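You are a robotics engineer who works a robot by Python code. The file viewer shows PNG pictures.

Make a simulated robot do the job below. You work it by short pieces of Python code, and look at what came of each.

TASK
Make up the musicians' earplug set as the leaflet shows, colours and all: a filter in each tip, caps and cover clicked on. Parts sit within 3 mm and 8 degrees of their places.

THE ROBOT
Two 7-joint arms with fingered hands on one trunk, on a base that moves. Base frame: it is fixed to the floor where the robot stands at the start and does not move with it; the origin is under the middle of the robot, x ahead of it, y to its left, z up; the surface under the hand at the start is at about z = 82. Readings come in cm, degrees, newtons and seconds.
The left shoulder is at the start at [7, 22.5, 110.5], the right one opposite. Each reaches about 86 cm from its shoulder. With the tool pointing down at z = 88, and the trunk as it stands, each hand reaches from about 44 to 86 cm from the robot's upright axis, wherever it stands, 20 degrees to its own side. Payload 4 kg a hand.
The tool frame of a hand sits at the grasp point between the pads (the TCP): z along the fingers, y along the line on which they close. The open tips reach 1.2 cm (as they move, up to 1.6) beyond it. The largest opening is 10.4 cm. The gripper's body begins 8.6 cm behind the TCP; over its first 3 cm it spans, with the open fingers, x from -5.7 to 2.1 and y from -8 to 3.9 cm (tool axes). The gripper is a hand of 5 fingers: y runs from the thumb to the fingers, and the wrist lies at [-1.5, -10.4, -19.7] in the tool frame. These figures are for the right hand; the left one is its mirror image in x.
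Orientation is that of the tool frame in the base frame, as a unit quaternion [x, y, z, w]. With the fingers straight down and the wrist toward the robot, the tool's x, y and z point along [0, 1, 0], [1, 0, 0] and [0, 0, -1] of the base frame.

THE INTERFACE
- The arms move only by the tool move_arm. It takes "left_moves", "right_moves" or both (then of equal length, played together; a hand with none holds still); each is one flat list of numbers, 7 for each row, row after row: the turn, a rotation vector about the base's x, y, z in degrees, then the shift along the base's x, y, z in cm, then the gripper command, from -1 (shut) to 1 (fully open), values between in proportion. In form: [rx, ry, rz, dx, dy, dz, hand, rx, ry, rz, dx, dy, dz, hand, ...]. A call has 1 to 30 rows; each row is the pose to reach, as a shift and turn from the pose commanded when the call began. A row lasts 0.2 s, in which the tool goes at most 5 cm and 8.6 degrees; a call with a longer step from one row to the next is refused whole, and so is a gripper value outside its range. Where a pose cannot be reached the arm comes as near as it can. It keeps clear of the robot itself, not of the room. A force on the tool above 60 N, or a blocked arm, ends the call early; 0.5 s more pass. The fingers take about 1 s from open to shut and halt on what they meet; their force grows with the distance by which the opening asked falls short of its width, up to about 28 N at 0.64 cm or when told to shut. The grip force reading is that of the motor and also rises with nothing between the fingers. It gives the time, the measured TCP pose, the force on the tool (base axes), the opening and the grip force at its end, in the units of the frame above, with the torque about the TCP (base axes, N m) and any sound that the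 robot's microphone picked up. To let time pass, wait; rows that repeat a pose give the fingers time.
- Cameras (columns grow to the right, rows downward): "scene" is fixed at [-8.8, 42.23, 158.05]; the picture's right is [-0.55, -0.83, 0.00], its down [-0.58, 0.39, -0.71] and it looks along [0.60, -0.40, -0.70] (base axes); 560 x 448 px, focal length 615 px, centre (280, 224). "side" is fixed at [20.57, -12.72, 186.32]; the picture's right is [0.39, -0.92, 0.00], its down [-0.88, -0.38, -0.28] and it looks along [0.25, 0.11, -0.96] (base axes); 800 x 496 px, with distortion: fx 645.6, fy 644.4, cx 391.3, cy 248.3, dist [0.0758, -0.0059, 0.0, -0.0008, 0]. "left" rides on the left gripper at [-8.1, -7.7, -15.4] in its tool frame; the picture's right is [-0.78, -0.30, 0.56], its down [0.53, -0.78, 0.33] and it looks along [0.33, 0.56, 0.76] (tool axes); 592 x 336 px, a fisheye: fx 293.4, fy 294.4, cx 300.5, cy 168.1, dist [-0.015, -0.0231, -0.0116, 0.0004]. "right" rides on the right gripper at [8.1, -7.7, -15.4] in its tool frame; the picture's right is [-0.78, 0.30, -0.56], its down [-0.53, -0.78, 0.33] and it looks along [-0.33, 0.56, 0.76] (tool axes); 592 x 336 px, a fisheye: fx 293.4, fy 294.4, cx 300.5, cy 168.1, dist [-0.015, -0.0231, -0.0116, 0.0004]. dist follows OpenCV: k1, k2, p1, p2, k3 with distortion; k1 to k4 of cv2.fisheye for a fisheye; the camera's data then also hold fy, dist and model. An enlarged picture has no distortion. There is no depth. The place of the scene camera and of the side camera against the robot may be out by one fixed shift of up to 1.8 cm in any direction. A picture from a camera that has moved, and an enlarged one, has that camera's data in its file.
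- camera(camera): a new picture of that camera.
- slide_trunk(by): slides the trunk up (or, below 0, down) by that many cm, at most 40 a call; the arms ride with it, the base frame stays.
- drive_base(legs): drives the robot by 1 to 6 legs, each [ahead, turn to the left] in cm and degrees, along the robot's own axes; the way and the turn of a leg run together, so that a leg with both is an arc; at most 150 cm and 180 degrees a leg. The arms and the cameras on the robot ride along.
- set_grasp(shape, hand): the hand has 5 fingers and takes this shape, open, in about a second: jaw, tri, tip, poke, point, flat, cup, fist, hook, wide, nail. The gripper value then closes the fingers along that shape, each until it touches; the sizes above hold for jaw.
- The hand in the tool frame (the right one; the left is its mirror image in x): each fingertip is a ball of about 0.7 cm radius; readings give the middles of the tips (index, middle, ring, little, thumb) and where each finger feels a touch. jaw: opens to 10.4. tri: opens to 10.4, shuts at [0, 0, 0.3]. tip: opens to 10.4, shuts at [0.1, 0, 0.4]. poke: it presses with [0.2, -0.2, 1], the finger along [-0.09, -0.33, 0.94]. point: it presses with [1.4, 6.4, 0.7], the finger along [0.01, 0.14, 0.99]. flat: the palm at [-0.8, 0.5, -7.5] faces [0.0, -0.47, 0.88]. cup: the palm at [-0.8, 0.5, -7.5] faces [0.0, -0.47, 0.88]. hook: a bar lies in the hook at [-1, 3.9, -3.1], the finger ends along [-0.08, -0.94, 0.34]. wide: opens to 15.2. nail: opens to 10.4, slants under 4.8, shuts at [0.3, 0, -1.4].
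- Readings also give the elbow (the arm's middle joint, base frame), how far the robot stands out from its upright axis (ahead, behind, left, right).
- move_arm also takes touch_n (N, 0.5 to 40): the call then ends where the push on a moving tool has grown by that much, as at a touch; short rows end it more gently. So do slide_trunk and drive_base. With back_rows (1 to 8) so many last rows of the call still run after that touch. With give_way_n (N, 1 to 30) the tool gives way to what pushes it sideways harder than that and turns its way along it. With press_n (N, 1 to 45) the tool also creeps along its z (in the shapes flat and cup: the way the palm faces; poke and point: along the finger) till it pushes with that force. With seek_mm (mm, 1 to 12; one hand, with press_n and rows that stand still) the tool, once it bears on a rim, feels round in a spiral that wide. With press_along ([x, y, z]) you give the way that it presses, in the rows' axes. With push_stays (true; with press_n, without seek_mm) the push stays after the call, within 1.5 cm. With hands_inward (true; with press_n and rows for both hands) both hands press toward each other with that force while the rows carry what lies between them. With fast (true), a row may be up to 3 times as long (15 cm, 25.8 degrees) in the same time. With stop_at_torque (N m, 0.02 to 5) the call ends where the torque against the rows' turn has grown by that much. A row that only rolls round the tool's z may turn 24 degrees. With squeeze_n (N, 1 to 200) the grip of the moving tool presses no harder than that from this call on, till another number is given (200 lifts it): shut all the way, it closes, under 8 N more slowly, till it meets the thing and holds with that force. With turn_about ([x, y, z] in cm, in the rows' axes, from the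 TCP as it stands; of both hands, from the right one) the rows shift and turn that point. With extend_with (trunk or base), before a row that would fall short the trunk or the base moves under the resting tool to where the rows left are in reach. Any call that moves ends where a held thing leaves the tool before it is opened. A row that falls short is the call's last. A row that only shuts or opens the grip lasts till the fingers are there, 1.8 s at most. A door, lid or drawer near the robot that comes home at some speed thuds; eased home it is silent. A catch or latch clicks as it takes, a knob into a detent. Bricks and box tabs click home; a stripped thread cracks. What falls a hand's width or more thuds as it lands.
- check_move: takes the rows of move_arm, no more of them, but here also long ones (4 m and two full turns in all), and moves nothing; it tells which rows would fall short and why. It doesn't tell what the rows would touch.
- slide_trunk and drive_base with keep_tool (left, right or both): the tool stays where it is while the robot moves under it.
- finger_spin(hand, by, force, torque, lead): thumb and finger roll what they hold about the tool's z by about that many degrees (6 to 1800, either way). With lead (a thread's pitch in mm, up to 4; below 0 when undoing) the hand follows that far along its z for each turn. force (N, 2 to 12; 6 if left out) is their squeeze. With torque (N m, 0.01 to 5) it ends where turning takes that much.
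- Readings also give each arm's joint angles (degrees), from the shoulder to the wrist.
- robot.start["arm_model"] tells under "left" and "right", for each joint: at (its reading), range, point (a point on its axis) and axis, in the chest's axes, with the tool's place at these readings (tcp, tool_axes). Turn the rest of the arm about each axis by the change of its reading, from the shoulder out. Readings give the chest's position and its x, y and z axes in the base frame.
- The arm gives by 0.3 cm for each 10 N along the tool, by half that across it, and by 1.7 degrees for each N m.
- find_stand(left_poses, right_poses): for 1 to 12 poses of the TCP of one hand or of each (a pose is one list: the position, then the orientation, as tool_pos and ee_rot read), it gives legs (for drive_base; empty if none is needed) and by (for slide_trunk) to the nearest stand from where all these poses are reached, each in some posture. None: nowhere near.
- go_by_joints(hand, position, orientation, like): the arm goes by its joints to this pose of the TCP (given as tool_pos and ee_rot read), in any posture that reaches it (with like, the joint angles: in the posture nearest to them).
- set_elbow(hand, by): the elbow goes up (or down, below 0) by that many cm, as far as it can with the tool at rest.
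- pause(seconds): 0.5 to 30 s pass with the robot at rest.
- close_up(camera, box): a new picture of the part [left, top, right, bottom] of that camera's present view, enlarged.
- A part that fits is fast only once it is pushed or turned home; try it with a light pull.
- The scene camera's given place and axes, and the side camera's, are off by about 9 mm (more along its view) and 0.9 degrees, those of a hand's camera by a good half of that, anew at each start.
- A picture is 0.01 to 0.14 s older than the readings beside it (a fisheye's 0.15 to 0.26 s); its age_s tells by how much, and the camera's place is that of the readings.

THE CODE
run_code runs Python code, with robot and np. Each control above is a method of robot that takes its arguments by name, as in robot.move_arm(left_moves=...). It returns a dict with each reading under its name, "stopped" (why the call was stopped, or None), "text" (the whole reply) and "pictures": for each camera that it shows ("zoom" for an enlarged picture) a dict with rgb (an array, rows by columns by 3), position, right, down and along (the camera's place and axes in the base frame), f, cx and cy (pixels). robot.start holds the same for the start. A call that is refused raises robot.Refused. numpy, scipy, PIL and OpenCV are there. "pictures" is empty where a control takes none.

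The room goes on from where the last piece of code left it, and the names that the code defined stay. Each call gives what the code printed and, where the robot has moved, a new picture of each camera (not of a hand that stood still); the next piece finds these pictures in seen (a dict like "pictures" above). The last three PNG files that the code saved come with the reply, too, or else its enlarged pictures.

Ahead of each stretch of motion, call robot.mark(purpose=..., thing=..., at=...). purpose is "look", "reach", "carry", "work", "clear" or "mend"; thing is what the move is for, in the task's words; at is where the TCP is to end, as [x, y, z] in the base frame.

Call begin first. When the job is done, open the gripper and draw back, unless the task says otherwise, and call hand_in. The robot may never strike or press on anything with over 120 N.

Request:
begin()

```text
The code runs in /workdir/runs/start0.
time: 0.0
left_tool_pos: [45.86, 42.08, 106.04]
left_ee_rot: [0.707, 0.708, 0.0, 0.0]
left_force: [-0.3, -0.2, -0.2]
left_moment: [-0.03, 0.0, -0.02]
left_grip_width: 10.36
left_grasp_force: 0.0
left_shape: jaw
left_fingertips: [[-0.52, 5.78, 0.3], [1.16, 5.9, 0.38], [2.83, 6.01, -0.07], [4.23, 5.69, -1.87], [-0.06, -5.87, 0.19]]
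left_joint angles: [42.2, 70.1, -0.1, 113.5, 73.6, -102.5, 22.6]
left_elbow: [16.18, 53.44, 103.68]
right_tool_pos: [59.04, 2.28, 110.39]
right_ee_rot: [0.707, 0.707, -0.001, 0.001]
right_force: [0.0, -0.3, 0.3]
right_moment: [-0.03, 0.01, -0.03]
right_grip_width: 10.35
right_grasp_force: 0.0
right_shape: jaw
right_fingertips: [[0.59, 5.88, 0.31], [-1.17, 5.91, 0.35], [-2.93, 5.87, -0.04], [-4.21, 5.73, -1.89], [-0.03, -5.77, 0.21]]
right_joint angles: [104.6, 10.6, -74.6, 80.4, -113.6, 96.5, -114.6]
right_elbow: [38.52, -26.37, 118.99]
trunk travel left (down, up): [-60.0, 34.0]
robot x, y, heading: [0.07, 0.07, 0.2]
stands out: [66.6, 27.0, 61.0, 33.8]
chest position: [0.07, -0.01, 110.53]
chest axes: [[1.0, 0.0, -0.0002], [0.0, 1.0, -0.0002], [0.0002, 0.0002, 1.0]]
at 0 s; pictures: scene, right, left, side
```

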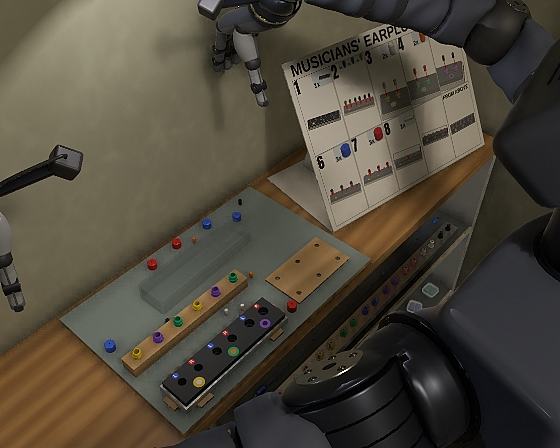

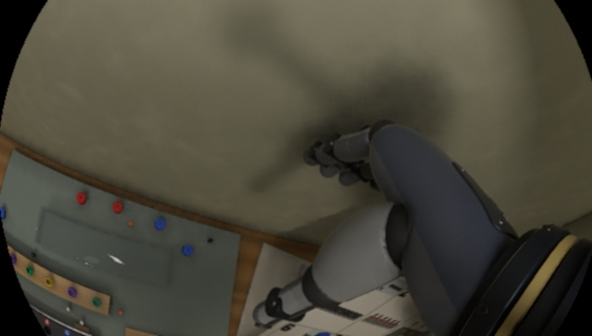

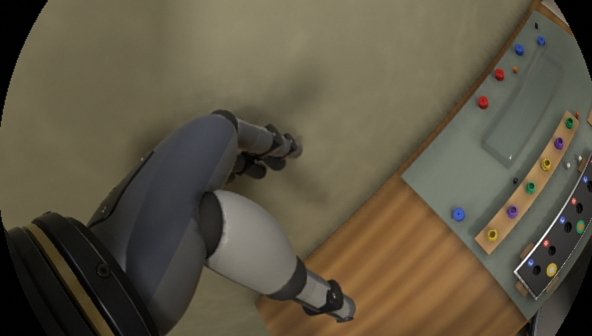

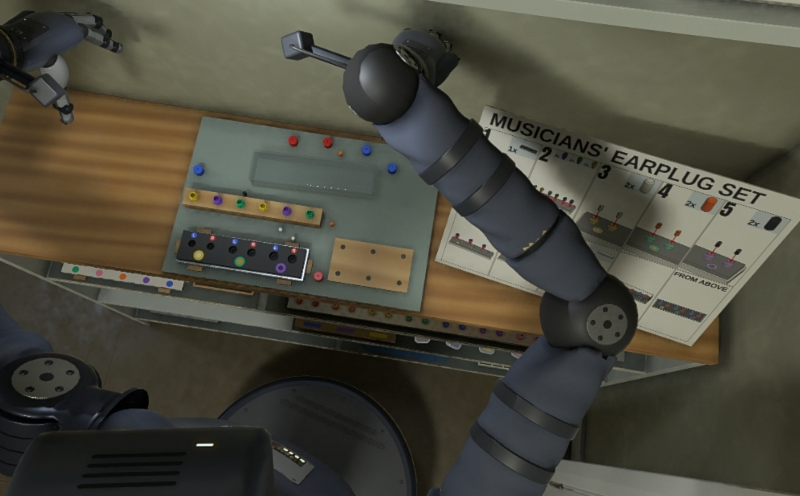

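```python
from PIL import Image
import cv2
print(robot.start.keys())
for k,v in robot.start['pictures'].items():
    print(k,{a:b for a,b in v.items() if a!='rgb'})
print(robot.start['arm_model'])
r=robot.close_up(camera='scene',box=[270,10,500,240])
Image.fromarray(r['pictures']['zoom']['rgb']).save('a.png')
print(r['text']); print({a:b for a,b in r['pictures']['zoom'].items() if a!='rgb'}, r['pictures']['zoom']['rgb'].shape)
r=robot.close_up(camera='side',box=[430,90,800,360])
Image.fromarray(r['pictures']['zoom']['rgb']).save('b.png')
r=robot.close_up(camera='side',box=[150,100,450,320])
Image.fromarray(r['pictures']['zoom']['rgb']).save('c.png')
```

```text
dict_keys(['stopped', 'text', 'time', 'left_tool_pos', 'left_ee_rot', 'left_force', 'left_moment', 'left_grip_width', 'left_grasp_force', 'left_shape', 'left_fingertips', 'left_joint angles', 'left_elbow', 'right_tool_pos', 'right_ee_rot', 'right_force', 'right_moment', 'right_grip_width', 'right_grasp_force', 'right_shape', 'right_fingertips', 'right_joint angles', 'right_elbow', 'trunk travel left (down, up)', 'robot x, y, heading', 'stands out', 'chest position', 'chest axes', 'pictures', 'arm_model'])
scene {'position': array([ -8.8 ,  42.23, 158.05]), 'right': array([-0.5538, -0.8326,  0.    ]), 'down': array([-0.5822,  0.3872, -0.7149]), 'along': array([ 0.5953, -0.3959, -0.6992]), 'f': 615.4, 'cx': 280.0, 'cy': 224.0, 'age_s': 0.102}
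right {'position': array([ 51.39,  10.21, 125.96]), 'right': array([ 0.2951, -0.7759,  0.5576]), 'down': array([-0.777 , -0.5345, -0.3327]), 'along': array([ 0.5562, -0.335 , -0.7605]), 'f': 293.4, 'cx': 300.5, 'cy': 168.1, 'fy': 294.4, 'dist': array([-0.015 , -0.0231, -0.0116,  0.0004]), 'model': 'fisheye', 'age_s': 0.239}
left {'position': array([ 38.06,  33.83, 121.41]), 'right': array([-0.2964, -0.776 , -0.5568]), 'down': array([-0.7766,  0.5351, -0.3324]), 'along': array([ 0.5559,  0.3339, -0.7613]), 'f': 293.4, 'cx': 300.5, 'cy': 168.1, 'fy': 294.4, 'dist': array([-0.015 , -0.0231, -0.0116,  0.0004]), 'model': 'fisheye', 'age_s': 0.202}
side {'position': array([ 20.57, -12.72, 186.32]), 'right': array([ 0.3934, -0.9194,  0.    ]), 'down': array([-0.8834, -0.378 , -0.2771]), 'along': array([ 0.2547,  0.109 , -0.9608]), 'f': 645.6, 'cx': 391.3, 'cy': 248.3, 'fy': 644.4, 'dist': array([ 0.0758, -0.0059,  0.    , -0.0008,  0.    ]), 'model': 'radial', 'age_s': 0.104}
{'left': {'at': [42.2, 70.11, -0.13, 113.48, 73.61, -102.48, 22.61], 'range': [[-66.0, 170.0], [-23.0, 147.0], [-147.0, 147.0], [2.0, 144.0], [-164.0, 164.0], [-115.0, 115.0], [-172.0, 172.0]], 'point': [[6.98, 15.48, 0.01], [6.98, 22.48, 0.01], [9.24, 31.79, -2.48], [16.01, 53.51, -6.96], [22.87, 51.51, 0.21], [35.3, 43.59, 15.28], [38.61, 43.6, 10.89]], 'axis': [[0.0, -1.0, -0.0002], [0.7407, -0.0001, 0.6718], [-0.2285, -0.9404, 0.2518], [0.6301, -0.34, -0.6981], [-0.5896, 0.3755, -0.7151], [-0.307, -0.9231, -0.2316], [-0.602, -0.0002, 0.7985]], 'slides': [False, False, False, False, False, False, False], 'tcp': [45.74, 42.1, -4.44], 'tool_axes': [[-0.0001, 1.0, 0.0002], [1.0, 0.0001, 0.0002], [0.0002, 0.0002, -1.0]]}, 'right': {'at': [104.63, 10.64, -74.63, 80.41, -113.64, 96.46, -114.57], 'range': [[-66.0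, 170.0], [-23.0, 147.0], [-147.0, 147.0], [2.0, 144.0], [-164.0, 164.0], [-115.0, 115.0], [-172.0, 172.0]], 'point': [[6.98, -15.52, 0.0], [6.98, -22.52, 0.0], [16.39, -24.35, 2.46], [38.57, -26.72, 8.8], [43.01, -18.44, 12.55], [48.54, 0.61, 19.69], [51.85, 0.61, 15.3]], 'axis': [[0.0, -1.0, -0.0002], [0.2527, 0.0002, -0.9675], [0.9509, -0.1846, 0.2483], [-0.291, -0.2607, 0.9205], [0.2622, 0.9036, 0.3388], [-0.7262, 0.4159, -0.5474], [0.602, 0.0002, -0.7985]], 'slides': [False, False, False, False, False, False, False], 'tcp': [58.99, 2.12, -0.03], 'tool_axes': [[0.0, 1.0, 0.0002], [1.0, 0.0, 0.0002], [0.0002, 0.0002, -1.0]]}}
1.95 times; it has an f, cx and cy of its own
{'position': array([ -8.8 ,  42.23, 158.05]), 'right': array([-0.5538, -0.8326,  0.    ]), 'down': array([-0.5822,  0.3872, -0.7149]), 'along': array([ 0.5953, -0.3959, -0.6992]), 'f': 1198.8, 'cx': 75.5, 'cy': 416.8, 'age_s': 0.102} (448, 560, 3)
at 0 s; pictures: a.png, b.png, c.png
```

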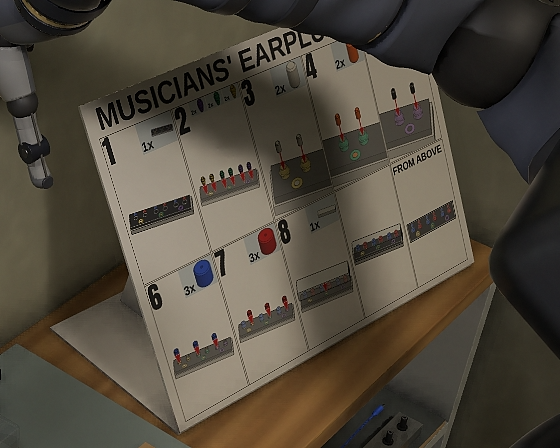

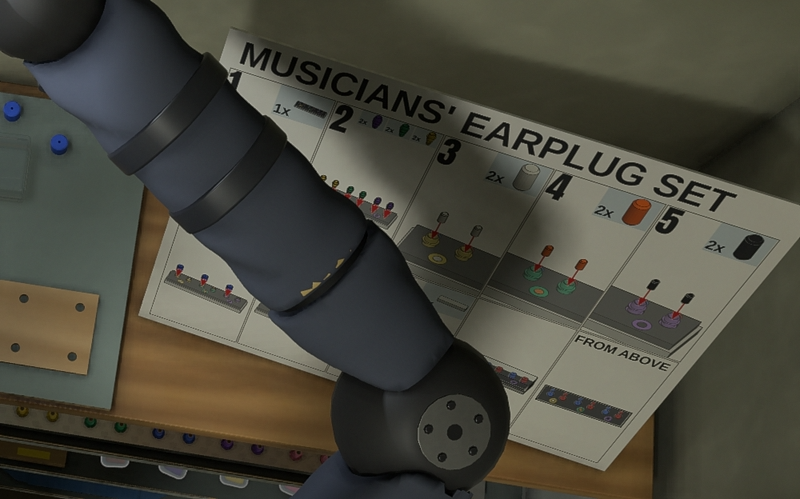

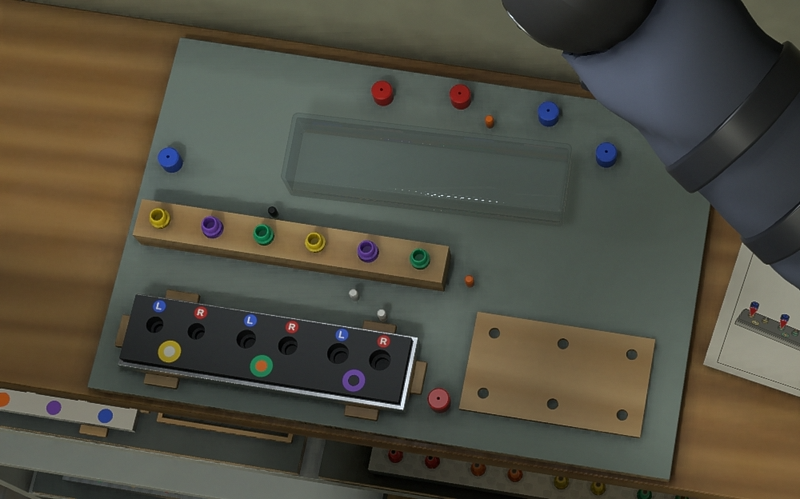

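```python
def zoom(cam,box,name=None):
    r=robot.close_up(camera=cam,box=list(box))
    p=r['pictures']['zoom']
    if name: Image.fromarray(p['rgb']).save(name)
    return p
zoom('scene',[290,50,400,140],'a.png')
zoom('scene',[370,30,480,120],'b.png')
zoom('scene',[310,125,420,215],'c.png')
```

```text
at 0 s; pictures: a.png, b.png, c.png
```

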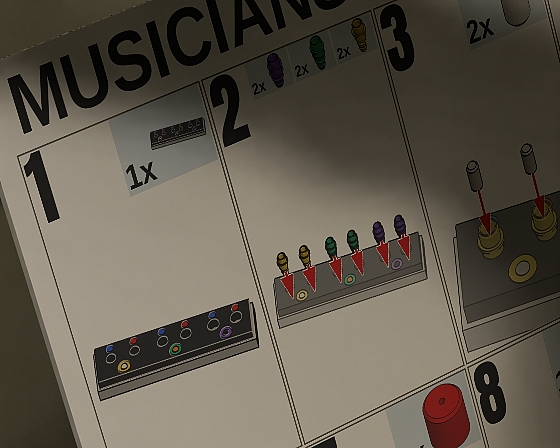

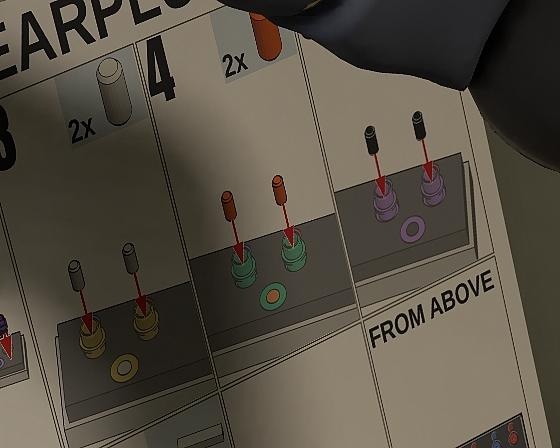

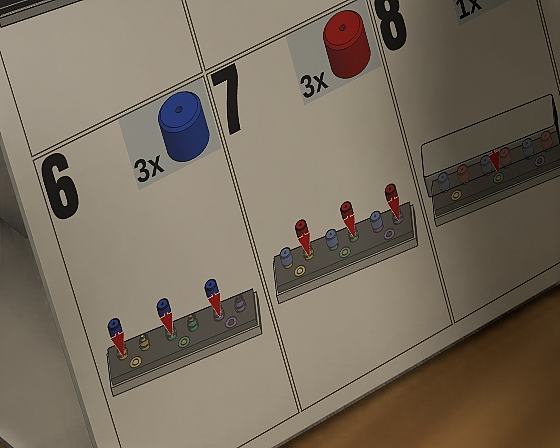

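```python
zoom('scene',[385,85,485,175],'a.png')
zoom('side',[620,260,750,350],'b.png')
zoom('side',[170,180,340,290],'c.png')
```

```text
at 0 s; pictures: a.png, b.png, c.png
```

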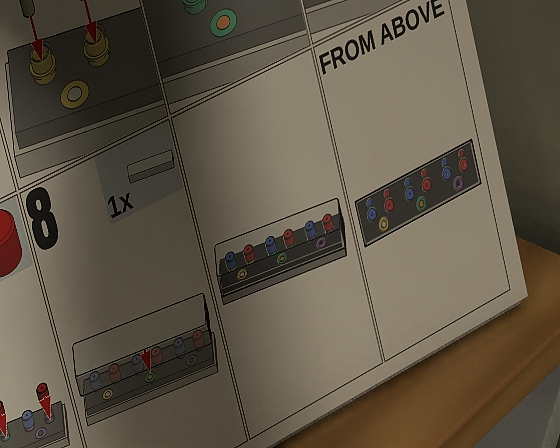

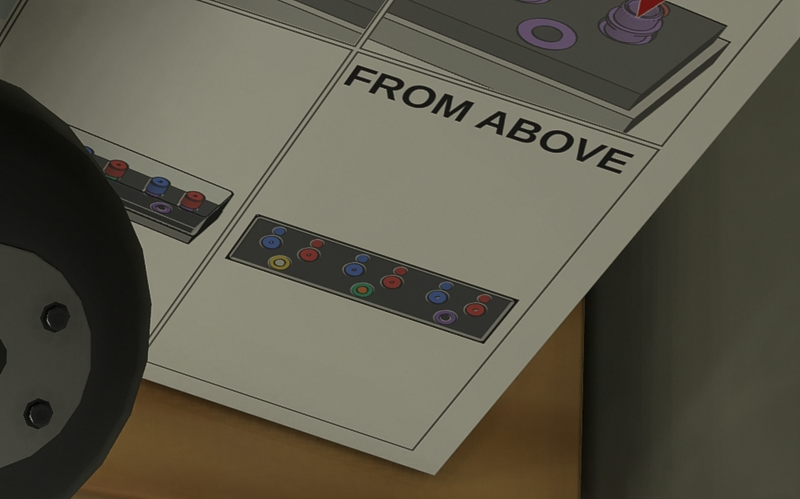

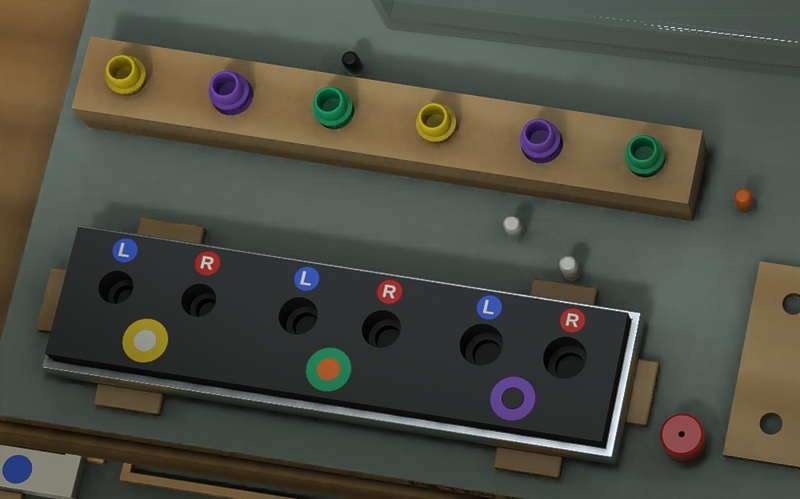

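```python
zoom('scene',[100,300,200,380],'a.png')
zoom('scene',[180,255,280,335],'b.png')
zoom('scene',[150,340,250,420],'c.png')
```

```text
at 0 s; pictures: a.png, b.png, c.png
```

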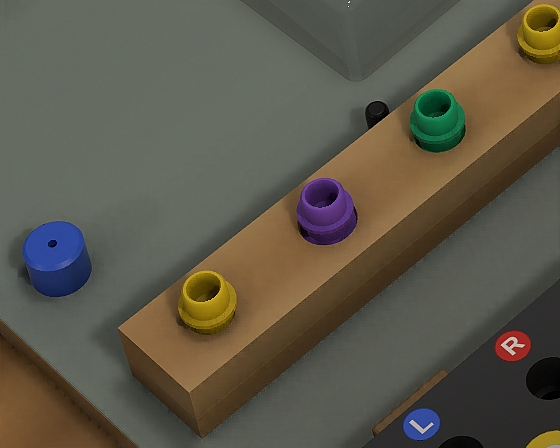

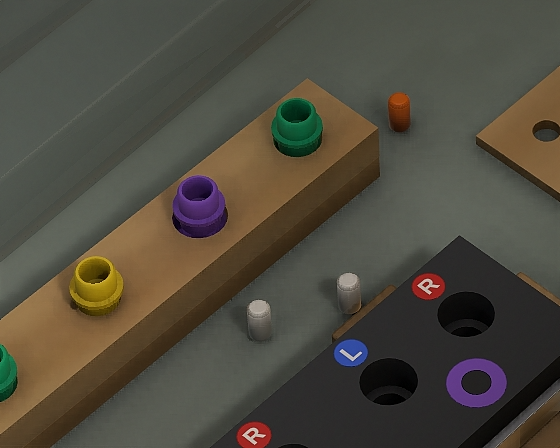

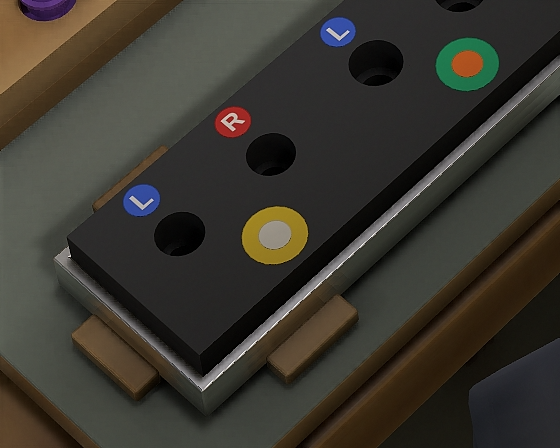

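```python
zoom('scene',[165,190,265,270],'a.png')
zoom('scene',[125,235,225,315],'b.png')
zoom('scene',[225,275,325,355],'c.png')
```

```text
at 0 s; pictures: a.png, b.png, c.png
```

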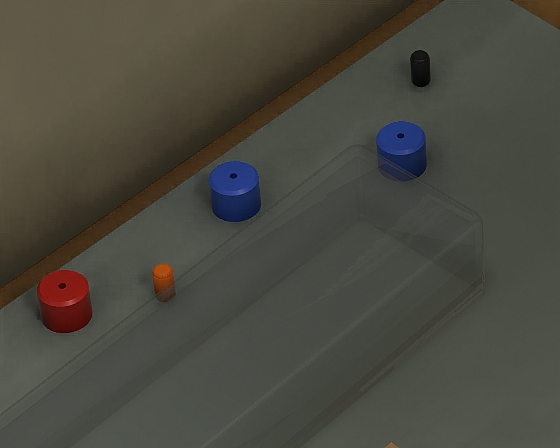

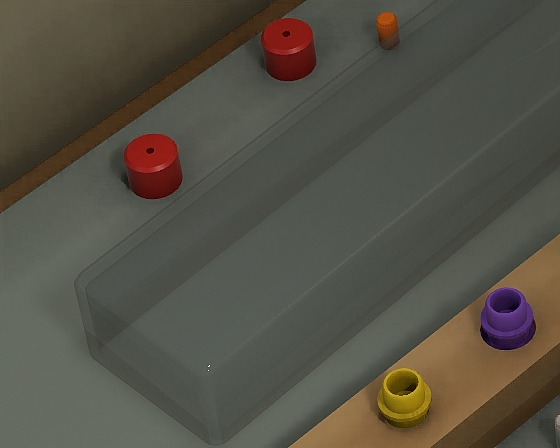

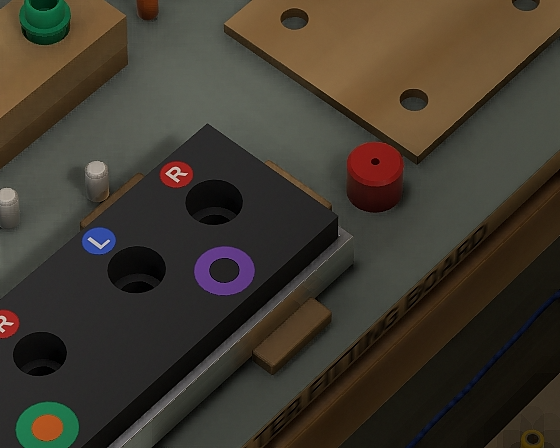

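```python
from scipy.spatial.transform import Rotation as Rot
from scipy.optimize import least_squares
np.set_printoptions(precision=2,suppress=True,linewidth=160)
def camR(p):
    R=np.stack([p['right'],p['down'],p['along']],1)
    U,S,Vt=np.linalg.svd(R); return U@Vt
def pix2cam(p,uv):
    uv=np.asarray(uv,float).reshape(-1,1,2)
    K=np.array([[p['f'],0,p['cx']],[0,p.get('fy',p['f']),p['cy']],[0,0,1.]])
    m=p.get('model')
    if m=='fisheye': n=cv2.fisheye.undistortPoints(uv,K,np.array(p['dist'],float))
    elif m=='radial': n=cv2.undistortPoints(uv,K,np.array(p['dist'],float))
    else: n=(uv-np.array([p['cx'],p['cy']]))/np.array([K[0,0],K[1,1]])
    n=n.reshape(-1,2); d=np.c_[n,np.ones(len(n))]
    return d/np.linalg.norm(d,axis=1,keepdims=True)
def ray(p,uv): return pix2cam(p,uv)@camR(p).T
def proj(p,X):
    X=np.asarray(X,float).reshape(-1,3); c=(X-p['position'])@camR(p)
    K=np.array([[p['f'],0,p['cx']],[0,p.get('fy',p['f']),p['cy']],[0,0,1.]])
    m=p.get('model')
    if m=='fisheye':
        r=np.hypot(c[:,0],c[:,1]); th=np.arctan2(r,c[:,2]); k=p['dist']
        td=th*(1+k[0]*th**2+k[1]*th**4+k[2]*th**6+k[3]*th**8)
        n=c[:,:2]*(td/np.maximum(r,1e-9))[:,None]
    elif m=='radial':
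        return cv2.projectPoints(c.reshape(-1,1,3),np.zeros(3),np.zeros(3),K,np.array(p['dist'],float))[0].reshape(-1,2)
    else: n=c[:,:2]/c[:,2:]
    return n*np.array([K[0,0],K[1,1]])+np.array([p['cx'],p['cy']])
def tri(obs):
    A=np.zeros((3,3));b=np.zeros(3)
    for o,d in obs:
        M=np.eye(3)-np.outer(d,d);A+=M;b+=M@o
    X=np.linalg.solve(A,b)
    return X,[float(np.linalg.norm(np.cross(X-o,d))) for o,d in obs]
def onz(p,uv,z):
    d=ray(p,uv); return p['position']+d*((z-p['position'][2])/d[:,2])[:,None]
S0=robot.start['pictures']
rough={'B1':((110,344),(199,169)),'R1':((152,262),(293,140)),'R2':((176,242),(327,142)),'B2':((207,222),(367,149)),'B3':((237,214),(392,167)),'R3':((292,304),(318,275)),
'Y1':((136.5,351.5),(193.5,195.5)),'P1':((157.7,334.3),(218.7,198.8)),'G1':((177.7,318.5),(240.5,202.5)),'Y2':((197,303.3),(262.7,206)),'P2':((215.3,288.7),(287,209.5)),'G2':((233,274.7),(310,213.5)),
'W1':((226.2,309.8),(280.8,229.2)),'W2':((242.2,305),(293,238)),'O1':((251.2,272.8),(331.8,223.5)),'O2':((194.2,238.2),(341,153)),'K1':((167.2,319.3),(245.3,193.3)),'K2':((240,200),None),
'L1':((175.3,375.8),(195.3,235)),'Rl1':((191.6,361.8),(213.5,238)),'L2':((210.3,345.7),(235.3,241.3)),'Rl2':((225.3,332.7),(253.7,244.2)),'L3':((242.7,318),(275.7,247.7)),'Rl3':((256.6,306.2),(294.2,250.6))}
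for k,(a,b) in rough.items():
    if b is None: continue
    X,e=tri([(S0['scene']['position'],ray(S0['scene'],a)[0]),(S0['side']['position'],ray(S0['side'],b)[0])])
    print(k,X,np.round(e,2),proj(S0['left'],X)[0],proj(S0['right'],X)[0])
p=zoom('left',[470,130,592,300],'a.png'); print({a:b for a,b in p.items() if a!='rgb'})
p=zoom('right',[0,170,230,336],'b.png'); print({a:b for a,b in p.items() if a!='rgb'})
p=zoom('side',[170,180,303,262],'c.png'); print({a:b for a,b in p.items() if a!='rgb'})
```

```text
B1 [47.67 34.33 83.73] [0.21 0.21] [439.29 209.96] [  1.49 196.11]
R1 [59.1  22.3  83.34] [0.1 0.1] [464.99 100.03] [ 82.52 180.33]
R2 [61.25 16.85 83.04] [0.06 0.06] [482.09  73.65] [117.9  189.58]
B2 [62.92  9.99 82.71] [0.06 0.06] [503.07  48.64] [160.91 205.89]
B3 [61.48  4.65 82.95] [0. 0.] [526.65  39.59] [187.24 232.36]
R3 [38.96  8.2  83.6 ] [0.06 0.06] [599.8  154.45] [109.39 353.17]
Y1 [42.59 31.97 86.08] [0.11 0.11] [472.67 231.23] [ -4.57 230.27]
P1 [43.84 28.17 85.66] [0.06 0.06] [493.41 205.49] [ 10.47 240.97]
G1 [44.65 24.56 85.8 ] [0.04 0.04] [512.62 183.07] [ 26.28 252.75]
Y2 [45.51 20.93 85.87] [0.05 0.05] [529.51 160.81] [ 45.35 264.25]
P2 [46.67 17.16 85.53] [0.01 0.01] [542.95 138.64] [ 69.22 274.19]
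G2 [47.59 13.44 85.47] [0.06 0.06] [554.86 118.9 ] [ 93.91 284.38]
W1 [43.61 17.15 83.62] [0. 0.] [552.81 162.85] [ 64.79 292.21]
W2 [43.04 14.65 83.61] [0.02 0.02] [565.48 156.02] [ 77.76 305.91]
O1 [48.02  9.91 83.25] [0.08 0.08] [563.44 111.89] [117.89 294.73]
O2 [60.39 13.81 82.94] [0.02 0.02] [498.43  68.15] [131.59 206.01]
K1 [46.98 25.39 83.61] [0.03 0.03] [497.06 176.95] [ 31.69 237.17]
L1 [36.88 29.02 84.92] [0.09 0.09] [512.75 259.48] [  1.82 274.86]
Rl1 [37.61 26.12 84.9 ] [0.06 0.06] [528.85 240.53] [ 12.32 284.83]
L2 [38.51 22.65 84.85] [0.04 0.04] [545.9  217.68] [ 27.47 296.36]
Rl2 [39.28 19.73 84.78] [0.01 0.01] [558.35 198.85] [ 42.35 305.67]
L3 [40.19 16.23 84.67] [0.02 0.02] [570.92 177.34] [ 62.45 316.16]
Rl3 [40.98 13.3  84.54] [0.04 0.04] [579.44 160.26] [ 80.94 324.01]
{'position': array([ 38.06,  33.83, 121.41]), 'right': array([-0.3 , -0.78, -0.56]), 'down': array([-0.78,  0.54, -0.33]), 'along': array([ 0.56,  0.33, -0.76]), 'f': 248.7, 'cx': 58.6, 'cy': 58.6, 'age_s': 0.202}
{'position': array([ 51.39,  10.21, 125.96]), 'right': array([ 0.3 , -0.78,  0.56]), 'down': array([-0.78, -0.53, -0.33]), 'along': array([ 0.56, -0.34, -0.76]), 'f': 276.9, 'cx': 593.7, 'cy': -2.0, 'age_s': 0.239}
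{'position': array([ 20.57, -12.72, 186.32]), 'right': array([ 0.39, -0.92,  0.  ]), 'down': array([-0.88, -0.38, -0.28]), 'along': array([ 0.25,  0.11, -0.96]), 'f': 3932.0, 'cx': 1335.6, 'cy': 415.7, 'age_s': 0.104}
at 0 s; pictures: a.png, b.png, c.png
```

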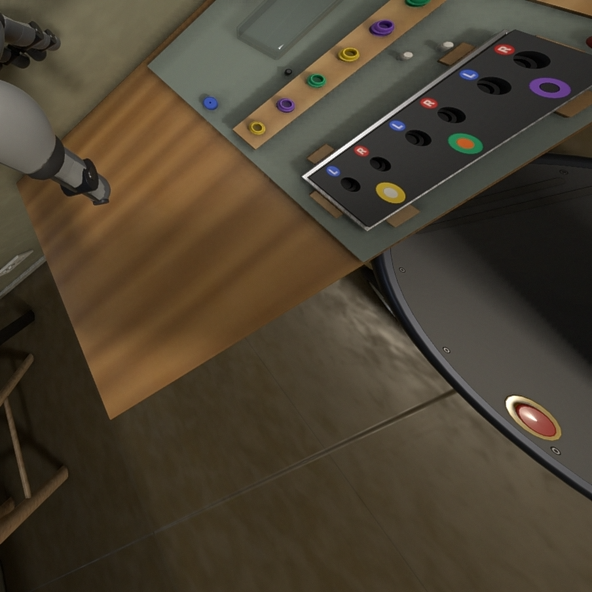

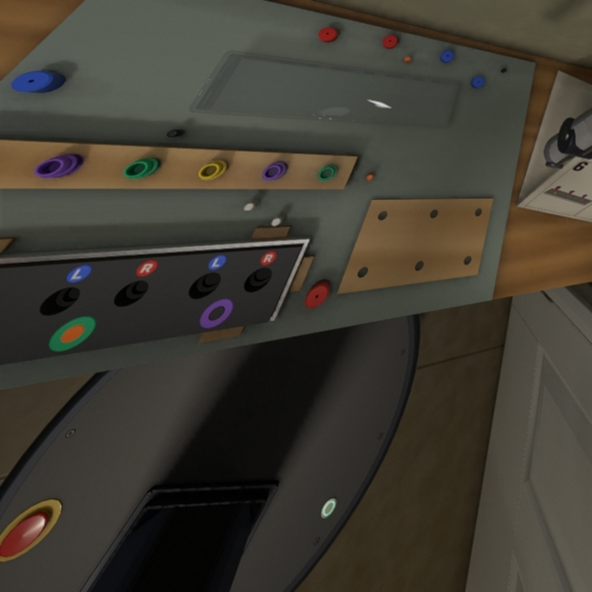

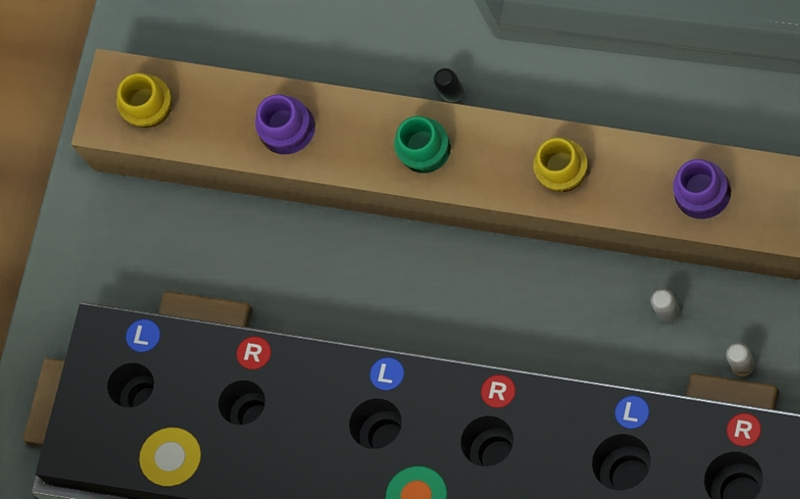

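```python
cl={'B1':(458,214),'R1':(483,101),'R2':(500,74),'B2':(519,49),'B3':(541,40),'Y1':(493,234),'P1':(513,212),'G1':(531,187),'Y2':(547,163),'P2':(559,143),'G2':(570,123),'L1':(531,263),'Rl1':(546,245),'L2':(562,220),'Rl2':(574,202)}
cr={'R1':(82,197),'R2':(118,207),'B2':(160,223),'B3':(187,250),'K2':(210,240),'G2':(96,301),'P2':(73,292),'Y2':(50,281),'G1':(31,270),'O1':(120,312),'O2':(131,224)}
CAMS=['scene','side','left','right']
CORR={c:np.zeros(6) for c in CAMS}
def mkobs(cam,p,name,uv,sig):
    return dict(cam=cam,R=camR(p),t=np.array(p['position'],float),d=pix2cam(p,uv)[0],name=name,sig=sig)
def cor(cam,p,C=None):
    c=(C or CORR)[cam]; R=camR(p); q=dict(p)
    q['position']=np.array(p['position'])+R@c[:3]
    R2=R@Rot.from_rotvec(c[3:]).as_matrix()
    q['right'],q['down'],q['along']=R2.T
    return q
def BA(obs,P0,groups=(),verbose=True,extra=None):
    names=sorted({o['name'] for o in obs}); idx={n:i for i,n in enumerate(names)}
    x0=np.r_[np.concatenate([CORR[c] for c in CAMS]),np.zeros(3),np.zeros(len(groups)),np.concatenate([P0[n] for n in names])]
    ng=len(groups)
    for gi,g in enumerate(groups): x0[27+gi]=np.mean([P0[n][2] for n in g if n in idx])
    Rs=np.array([o['R'] for o in obs]);ts=np.array([o['t'] for o in obs]);ds=np.array([o['d'] for o in obs])
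    ci=np.array([CAMS.index(o['cam']) for o in obs]);pi=np.array([idx[o['name']] for o in obs]);sg=np.array([o['sig'] for o in obs])
    def f(x,raw=False):
        C=x[:24].reshape(4,6);sh=x[24:27];gz=x[27:27+ng];P=x[27+ng:].reshape(-1,3)
        dR=Rot.from_rotvec(C[:,3:]).as_matrix()
        v=np.einsum('nji,nj->ni',Rs,P[pi]-ts)-C[ci,:3]
        v=np.einsum('nji,nj->ni',dR[ci],v); L=np.linalg.norm(v,axis=1,keepdims=True); v=v/L
        e=v-ds
        if raw: return np.linalg.norm(e,axis=1)*L[:,0]
        r=[(e/sg[:,None]).ravel()]
        for i,c in enumerate(CAMS):
            if i<2:
                r+= [(camR(S0[c])@C[i,:3]-sh)/0.55,C[i,3:]/np.radians(0.55)]
            else: r+=[C[i,:3]/0.3,C[i,3:]/np.radians(0.3)]
        r.append(sh/0.9)
        for gi,g in enumerate(groups): r.append(np.array([P[idx[n],2]-gz[gi] for n in g if n in idx])/0.01)
        if extra: r.append(extra({n:P[idx[n]] for n in names},C))
        return np.concatenate(r)
    s=least_squares(f,x0,loss='soft_l1',f_scale=2.0,x_scale='jac')
    x=s.x
    for i,c in enumerate(CAMS): CORR[c]=x[6*i:6*i+6].copy()
    P={n:x[27+ng+3*i:30+ng+3*i].copy() for i,n in enumerate(names)}
    e=f(x,True)
    if verbose:
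        for c in CAMS: print(c,CORR[c][:3],np.degrees(CORR[c][3:]),'rms cm %.3f'%np.sqrt(np.mean(e[ci==CAMS.index(c)]**2)))
        print('shift',x[24:27],'gz',x[27:27+ng],'cost',s.cost)
    return P,e
obs=[];P0={}
for k,(a,b) in rough.items():
    obs.append(mkobs('scene',S0['scene'],k,a,1/615))
    if b: obs.append(mkobs('side',S0['side'],k,b,1/645))
    P0[k]=onz(S0['scene'],a,84)[0]
for k,a in cl.items(): obs.append(mkobs('left',S0['left'],k,a,1.2/293))
for k,a in cr.items(): obs.append(mkobs('right',S0['right'],k,a,1.2/293))
P,e=BA(obs,P0,groups=[['B1','B2','B3','R1','R2','R3'],['L1','L2','L3','Rl1','Rl2','Rl3']])
for k in P: print(k,P[k])
```

```text
scene [ 1.46  0.99 -0.17] [0.37 0.45 0.07] rms cm 0.059
side [0.03 1.43 1.11] [-0.29  0.14 -0.22] rms cm 0.074
left [-0.05  0.05  0.26] [-0.07 -0.13  0.07] rms cm 0.092
right [ 0.23 -0.03 -0.17] [-0.06  0.05 -0.01] rms cm 0.093
shift [-1.04 -0.51 -0.85] gz [83.82 84.97] cost 11.77327670136755
B1 [45.87 32.68 83.82]
B2 [60.38  8.69 83.81]
B3 [59.07  3.4  83.82]
G1 [42.92 22.99 85.78]
G2 [45.65 12.1  85.82]
K1 [45.11 23.82 83.88]
K2 [62.08  0.94 83.64]
L1 [35.2  27.42 84.97]
L2 [36.84 21.12 84.97]
L3 [38.41 14.8  84.97]
O1 [45.96  8.57 83.88]
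O2 [58.03 12.39 83.71]
P1 [41.94 26.64 85.87]
P2 [44.79 15.71 85.73]
R1 [56.97 20.73 83.82]
R2 [58.92 15.31 83.82]
R3 [37.23  6.84 83.82]
Rl1 [35.88 24.59 84.97]
Rl2 [37.53 18.23 84.97]
Rl3 [39.14 11.9  84.97]
W1 [41.77 15.69 83.93]
W2 [41.21 13.22 83.94]
Y1 [40.93 30.31 86.07]
Y2 [43.8  19.37 85.96]
at 0 s; pictures: none, as the robot has not moved
```

```python
VIEW={c:S0[c] for c in CAMS}
def zoomAt(cam,X,half=3.0,view=None):
    p=view or VIEW[cam]; q=cor(cam,p); X=np.asarray(X,float)
    H,W=p['rgb'].shape[:2]
    uv=proj(q,X)[0]; dist=np.linalg.norm(X-q['position'])
    h=max(half/dist*p['f'],2)
    box=[max(0,uv[0]-h),max(0,uv[1]-h),min(W,uv[0]+h),min(H,uv[1]+h)]
    return zoom(cam,[int(np.floor(box[0])),int(np.floor(box[1])),int(np.ceil(box[2])),int(np.ceil(box[3]))])
def rect(cam,p,X,half=1.5,ppc=60,ax=None):
    q=cor(cam,p); n=int(2*half*ppc)
    g=(np.arange(n)-(n-1)/2)/ppc
    if ax is None: ax=(np.array([0,-1.,0]),np.array([-1.,0,0]))
    W=np.asarray(X)[None,None]+g[None,:,None]*ax[0]+g[:,None,None]*ax[1]
    uv=proj(q,W.reshape(-1,3)).reshape(n,n,2).astype(np.float32)-PIXOFF
    return cv2.remap(p['rgb'],uv[...,0],uv[...,1],cv2.INTER_CUBIC),W
PIXOFF=0.5
def mosaic(ims,cols,name,labels=None):
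    h=max(i.shape[0] for i in ims);w=max(i.shape[1] for i in ims);rows=-(-len(ims)//cols)
    M=np.zeros((rows*h,cols*w,3),np.uint8)
    for k,i in enumerate(ims):
        i=np.ascontiguousarray(i)
        if labels: cv2.putText(i,labels[k],(2,12),cv2.FONT_HERSHEY_SIMPLEX,0.4,(255,255,255),1)
        M[k//cols*h:k//cols*h+i.shape[0],k%cols*w:k%cols*w+i.shape[1]]=i
    Image.fromarray(M).save(name); return M
Z={}
for c in CAMS:
    for k in P:
        uv=proj(cor(c,VIEW[c]),P[k])[0];H,W=VIEW[c]['rgb'].shape[:2]
        if not(3<uv[0]<W-3 and 3<uv[1]<H-3): continue
        if c=='side' and k=='K2': continue
        try: Z[c,k]=zoomAt(c,P[k],3)
        except robot.Refused as ex: print(c,k,ex)
print([(c,round(Z[c,'G2']['f']),Z[c,'G2']['rgb'].shape) for c in CAMS])
def gam(i,g=0.7): return (255*(i/255.)**g).astype(np.uint8)
for nm,ks in (('a.png',['B1','B2','B3','R1','R2','R3','K1','K2']),('b.png',['Y1','P1','G1','Y2','P2','G2','W1','W2']),('c.png',['L1','Rl1','L2','Rl2','L3','Rl3','O1','O2'])):
    ims=[];lb=[]
    for c in CAMS:
        for k in ks:
            ims.append(gam(rect(c,Z[c,k],P[k],1.3,55)[0]) if (c,k) in Z else np.zeros((143,143,3),np.uint8)); lb.append(c+' '+k)
    mosaic(ims,8,nm,lb)
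```

```text
[('scene', 6893, (448, 560, 3)), ('side', 8468, (499, 800, 3)), ('left', 871, (592, 592, 3)), ('right', 1337, (592, 592, 3))]
at 0 s; pictures: a.png, b.png, c.png
```

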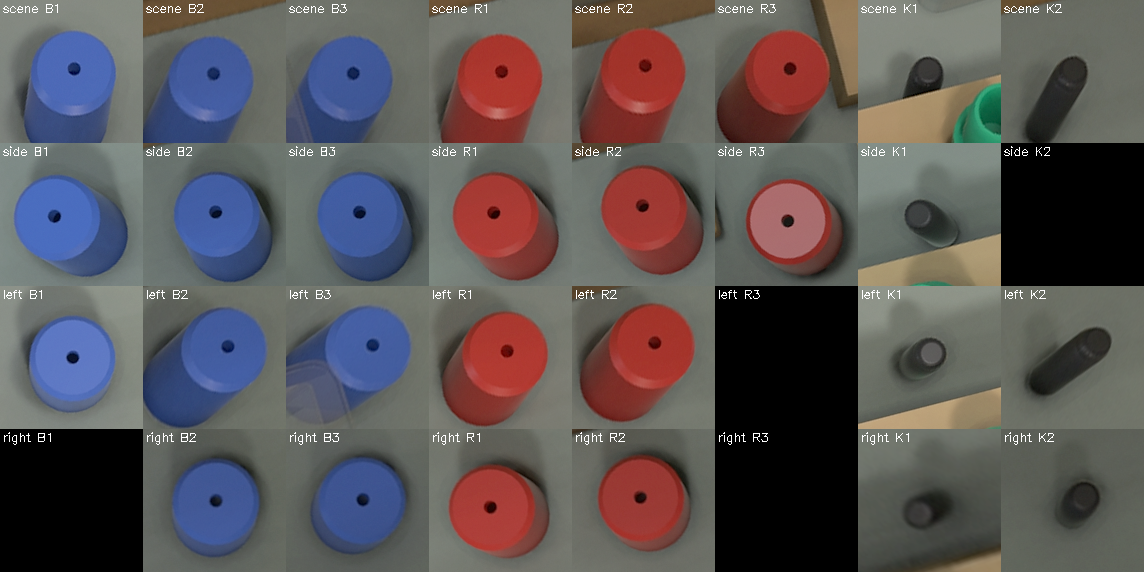

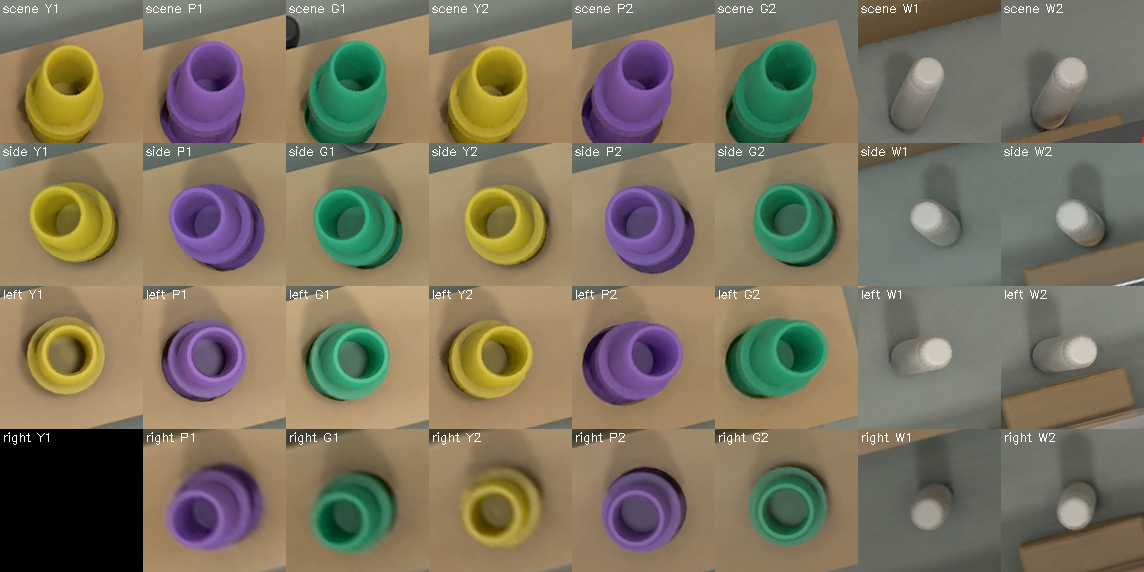

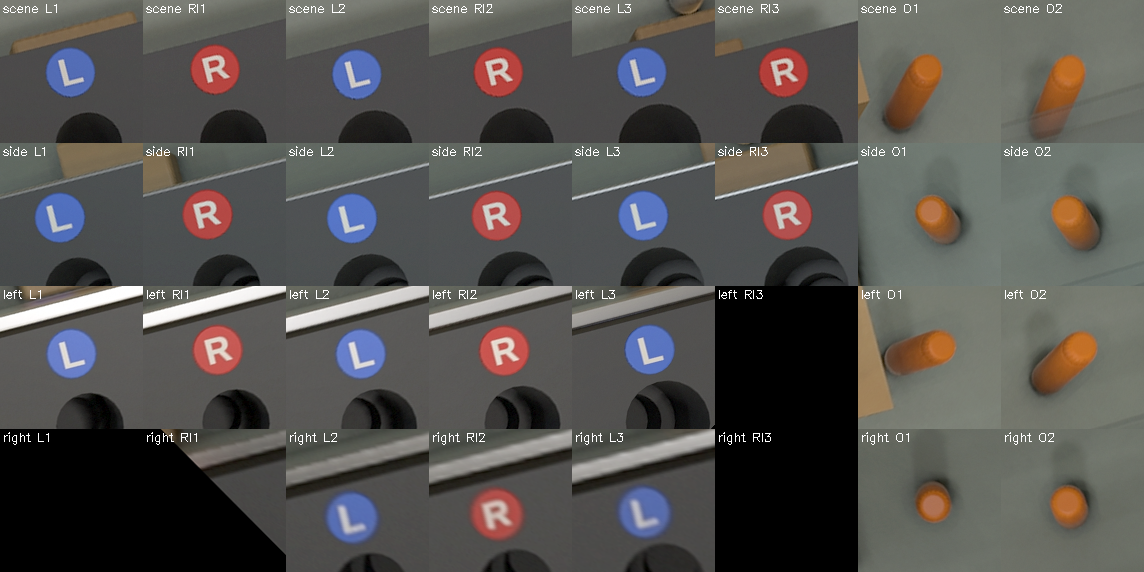

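```python
from scipy import ndimage as ndi
def circfit(im,ppc,radii,search=0.35,c0=None,sm=0.8,arc=None,clip=0.12):
    I=np.sqrt(im.astype(np.float32)/255.)
    gx=np.stack([ndi.gaussian_filter(I[...,k],sm,order=(0,1)) for k in range(3)],-1)
    gy=np.stack([ndi.gaussian_filter(I[...,k],sm,order=(1,0)) for k in range(3)],-1)
    n=im.shape[0]; c0=np.array([(im.shape[1]-1)/2,(n-1)/2]) if c0 is None else np.array(c0,float)
    th=np.linspace(0,2*np.pi,72,endpoint=False) if arc is None else np.radians(np.linspace(arc[0],arc[1],48))
    cs,sn=np.cos(th),np.sin(th)
    def score(C):
        s=0
        for r in radii:
            x=(C[:,0,None]+r*ppc*cs).astype(np.float32);y=(C[:,1,None]+r*ppc*sn).astype(np.float32)
            a=cv2.remap(gx,x,y,cv2.INTER_LINEAR)*cs[None,:,None]+cv2.remap(gy,x,y,cv2.INTER_LINEAR)*sn[None,:,None]
            s=s+np.sqrt(np.minimum(np.linalg.norm(a,axis=2),clip)).mean(1)
        return s
    c=c0
    for st,k in ((1.0,int(search*ppc)),(0.15,8)):
        g=np.arange(-k,k+1)*st; C=c+np.stack(np.meshgrid(g,g),-1).reshape(-1,2)
        s=score(C); c=C[np.argmax(s)]
    return c,s.max()/len(radii)
def find(cam,p,X,radii,half=1.3,ppc=70,search=0.35,draw=True,**kw):
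    im,W=rect(cam,p,X,half,ppc)
    c,s=circfit(im,ppc,radii,search,**kw)
    n=im.shape[0]
    Xw=np.asarray(X)+(c[0]-(n-1)/2)/ppc*np.array([0,-1.,0])+(c[1]-(n-1)/2)/ppc*np.array([-1.,0,0])
    uv=proj(cor(cam,p),Xw)[0]
    v=gam(im)
    for r in radii:
        for t in np.linspace(0,2*np.pi,16,endpoint=False):
            v[int(np.clip(round(c[1]+r*ppc*np.sin(t)),0,n-1)),int(np.clip(round(c[0]+r*ppc*np.cos(t)),0,n-1))]=(255,255,255)
    return Xw,uv,s,v
def bestr(cam,p,X,rs,**kw):
    return [(round(r,3),round(float(find(cam,p,X,[r],**kw)[2]),3)) for r in rs]
print(bestr('side',Z['side','L2'],P['L2'],np.arange(0.4,0.48,0.01)))
print(bestr('side',Z['side','B2'],P['B2'],np.arange(0.09,0.15,0.01)))
print(bestr('left',Z['left','B1'],P['B1'],np.arange(0.64,0.84,0.01)))
print(bestr('left',Z['left','P1'],P['P1'],np.arange(0.32,0.8,0.01)))
print(bestr('side',Z['side','W1'],P['W1'],np.arange(0.18,0.34,0.01)))
```

```text
[(np.float64(0.4), 0.171), (np.float64(0.41), 0.184), (np.float64(0.42), 0.221), (np.float64(0.43), 0.291), (np.float64(0.44), 0.334), (np.float64(0.45), 0.342), (np.float64(0.46), 0.319), (np.float64(0.47), 0.263)]
[(np.float64(0.09), 0.31), (np.float64(0.1), 0.34), (np.float64(0.11), 0.346), (np.float64(0.12), 0.346), (np.float64(0.13), 0.327), (np.float64(0.14), 0.229)]
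[(np.float64(0.64), 0.128), (np.float64(0.65), 0.132), (np.float64(0.66), 0.157), (np.float64(0.67), 0.196), (np.float64(0.68), 0.208), (np.float64(0.69), 0.187), (np.float64(0.7), 0.157), (np.float64(0.71), 0.171), (np.float64(0.72), 0.187), (np.float64(0.73), 0.192), (np.float64(0.74), 0.196), (np.float64(0.75), 0.193), (np.float64(0.76), 0.212), (np.float64(0.77), 0.243), (np.float64(0.78), 0.249), (np.float64(0.79), 0.233), (np.float64(0.8), 0.201), (np.float64(0.81), 0.193), (np.float64(0.82), 0.191), (np.float64(0.83), 0.19)]
[(np.float64(0.32), 0.238), (np.float64(0.33), 0.241), (np.float64(0.34), 0.241), (np.float64(0.35), 0.24), (np.float64(0.36), 0.243), (np.float64(0.37), 0.252), (np.float64(0.38), 0.254), (np.float64(0.39), 0.252), (np.float64(0.4), 0.26), (np.float64(0.41), 0.28), (np.float64(0.42), 0.32), (np.float64(0.43), 0.319), (np.float64(0.44), 0.273), (np.float64(0.45), 0.267), (np.float64(0.46), 0.278), (np.float64(0.47), 0.264), (np.float64(0.48), 0.234), (np.float64(0.49), 0.249), (np.float64(0.5), 0.273), (np.float64(0.51), 0.249), (np.float64(0.52), 0.22), (np.float64(0.53), 0.224), (np.float64(0.54), 0.224), (np.float64(0.55), 0.221), (np.float64(0.56), 0.23), (np.float64(0.57), 0.231), (np.float64(0.58), 0.232), (np.float64(0.59), 0.23), (np.float64(0.6), 0.237), (np.float64(0.61), 0.24), (np.float64(0.62), 0.241), (np.float64(0.63), 0.242), (np.float64(0.64), 0.243), (np.float64(0.65), 0.242), (np.float64(0.66), 0.242), (np.float64(0.67), 0.245), (np.float64(0.68), 0.248), (np.float64(0.69), 0.25), (np.float64(0.7), 0.28), (np.float64(0.71), 0.286), (np.float64(0.72), 0.273), (np.float64(0.73), 0.259), (np.float64(0.74), 0.273), (np.float64(0.75), 0.27), (np.float64(0.76), 0.257), (np.float64(0.77), 0.247), (np.float64(0.78), 0.238), (np.float64(0.79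), 0.225)]
[(np.float64(0.18), 0.157), (np.float64(0.19), 0.165), (np.float64(0.2), 0.174), (np.float64(0.21), 0.182), (np.float64(0.22), 0.188), (np.float64(0.23), 0.213), (np.float64(0.24), 0.242), (np.float64(0.25), 0.252), (np.float64(0.26), 0.249), (np.float64(0.27), 0.254), (np.float64(0.28), 0.263), (np.float64(0.29), 0.261), (np.float64(0.3), 0.247), (np.float64(0.31), 0.23), (np.float64(0.32), 0.224), (np.float64(0.33), 0.218), (np.float64(0.34), 0.2)]
at 0 s; pictures: none, as the robot has not moved
```

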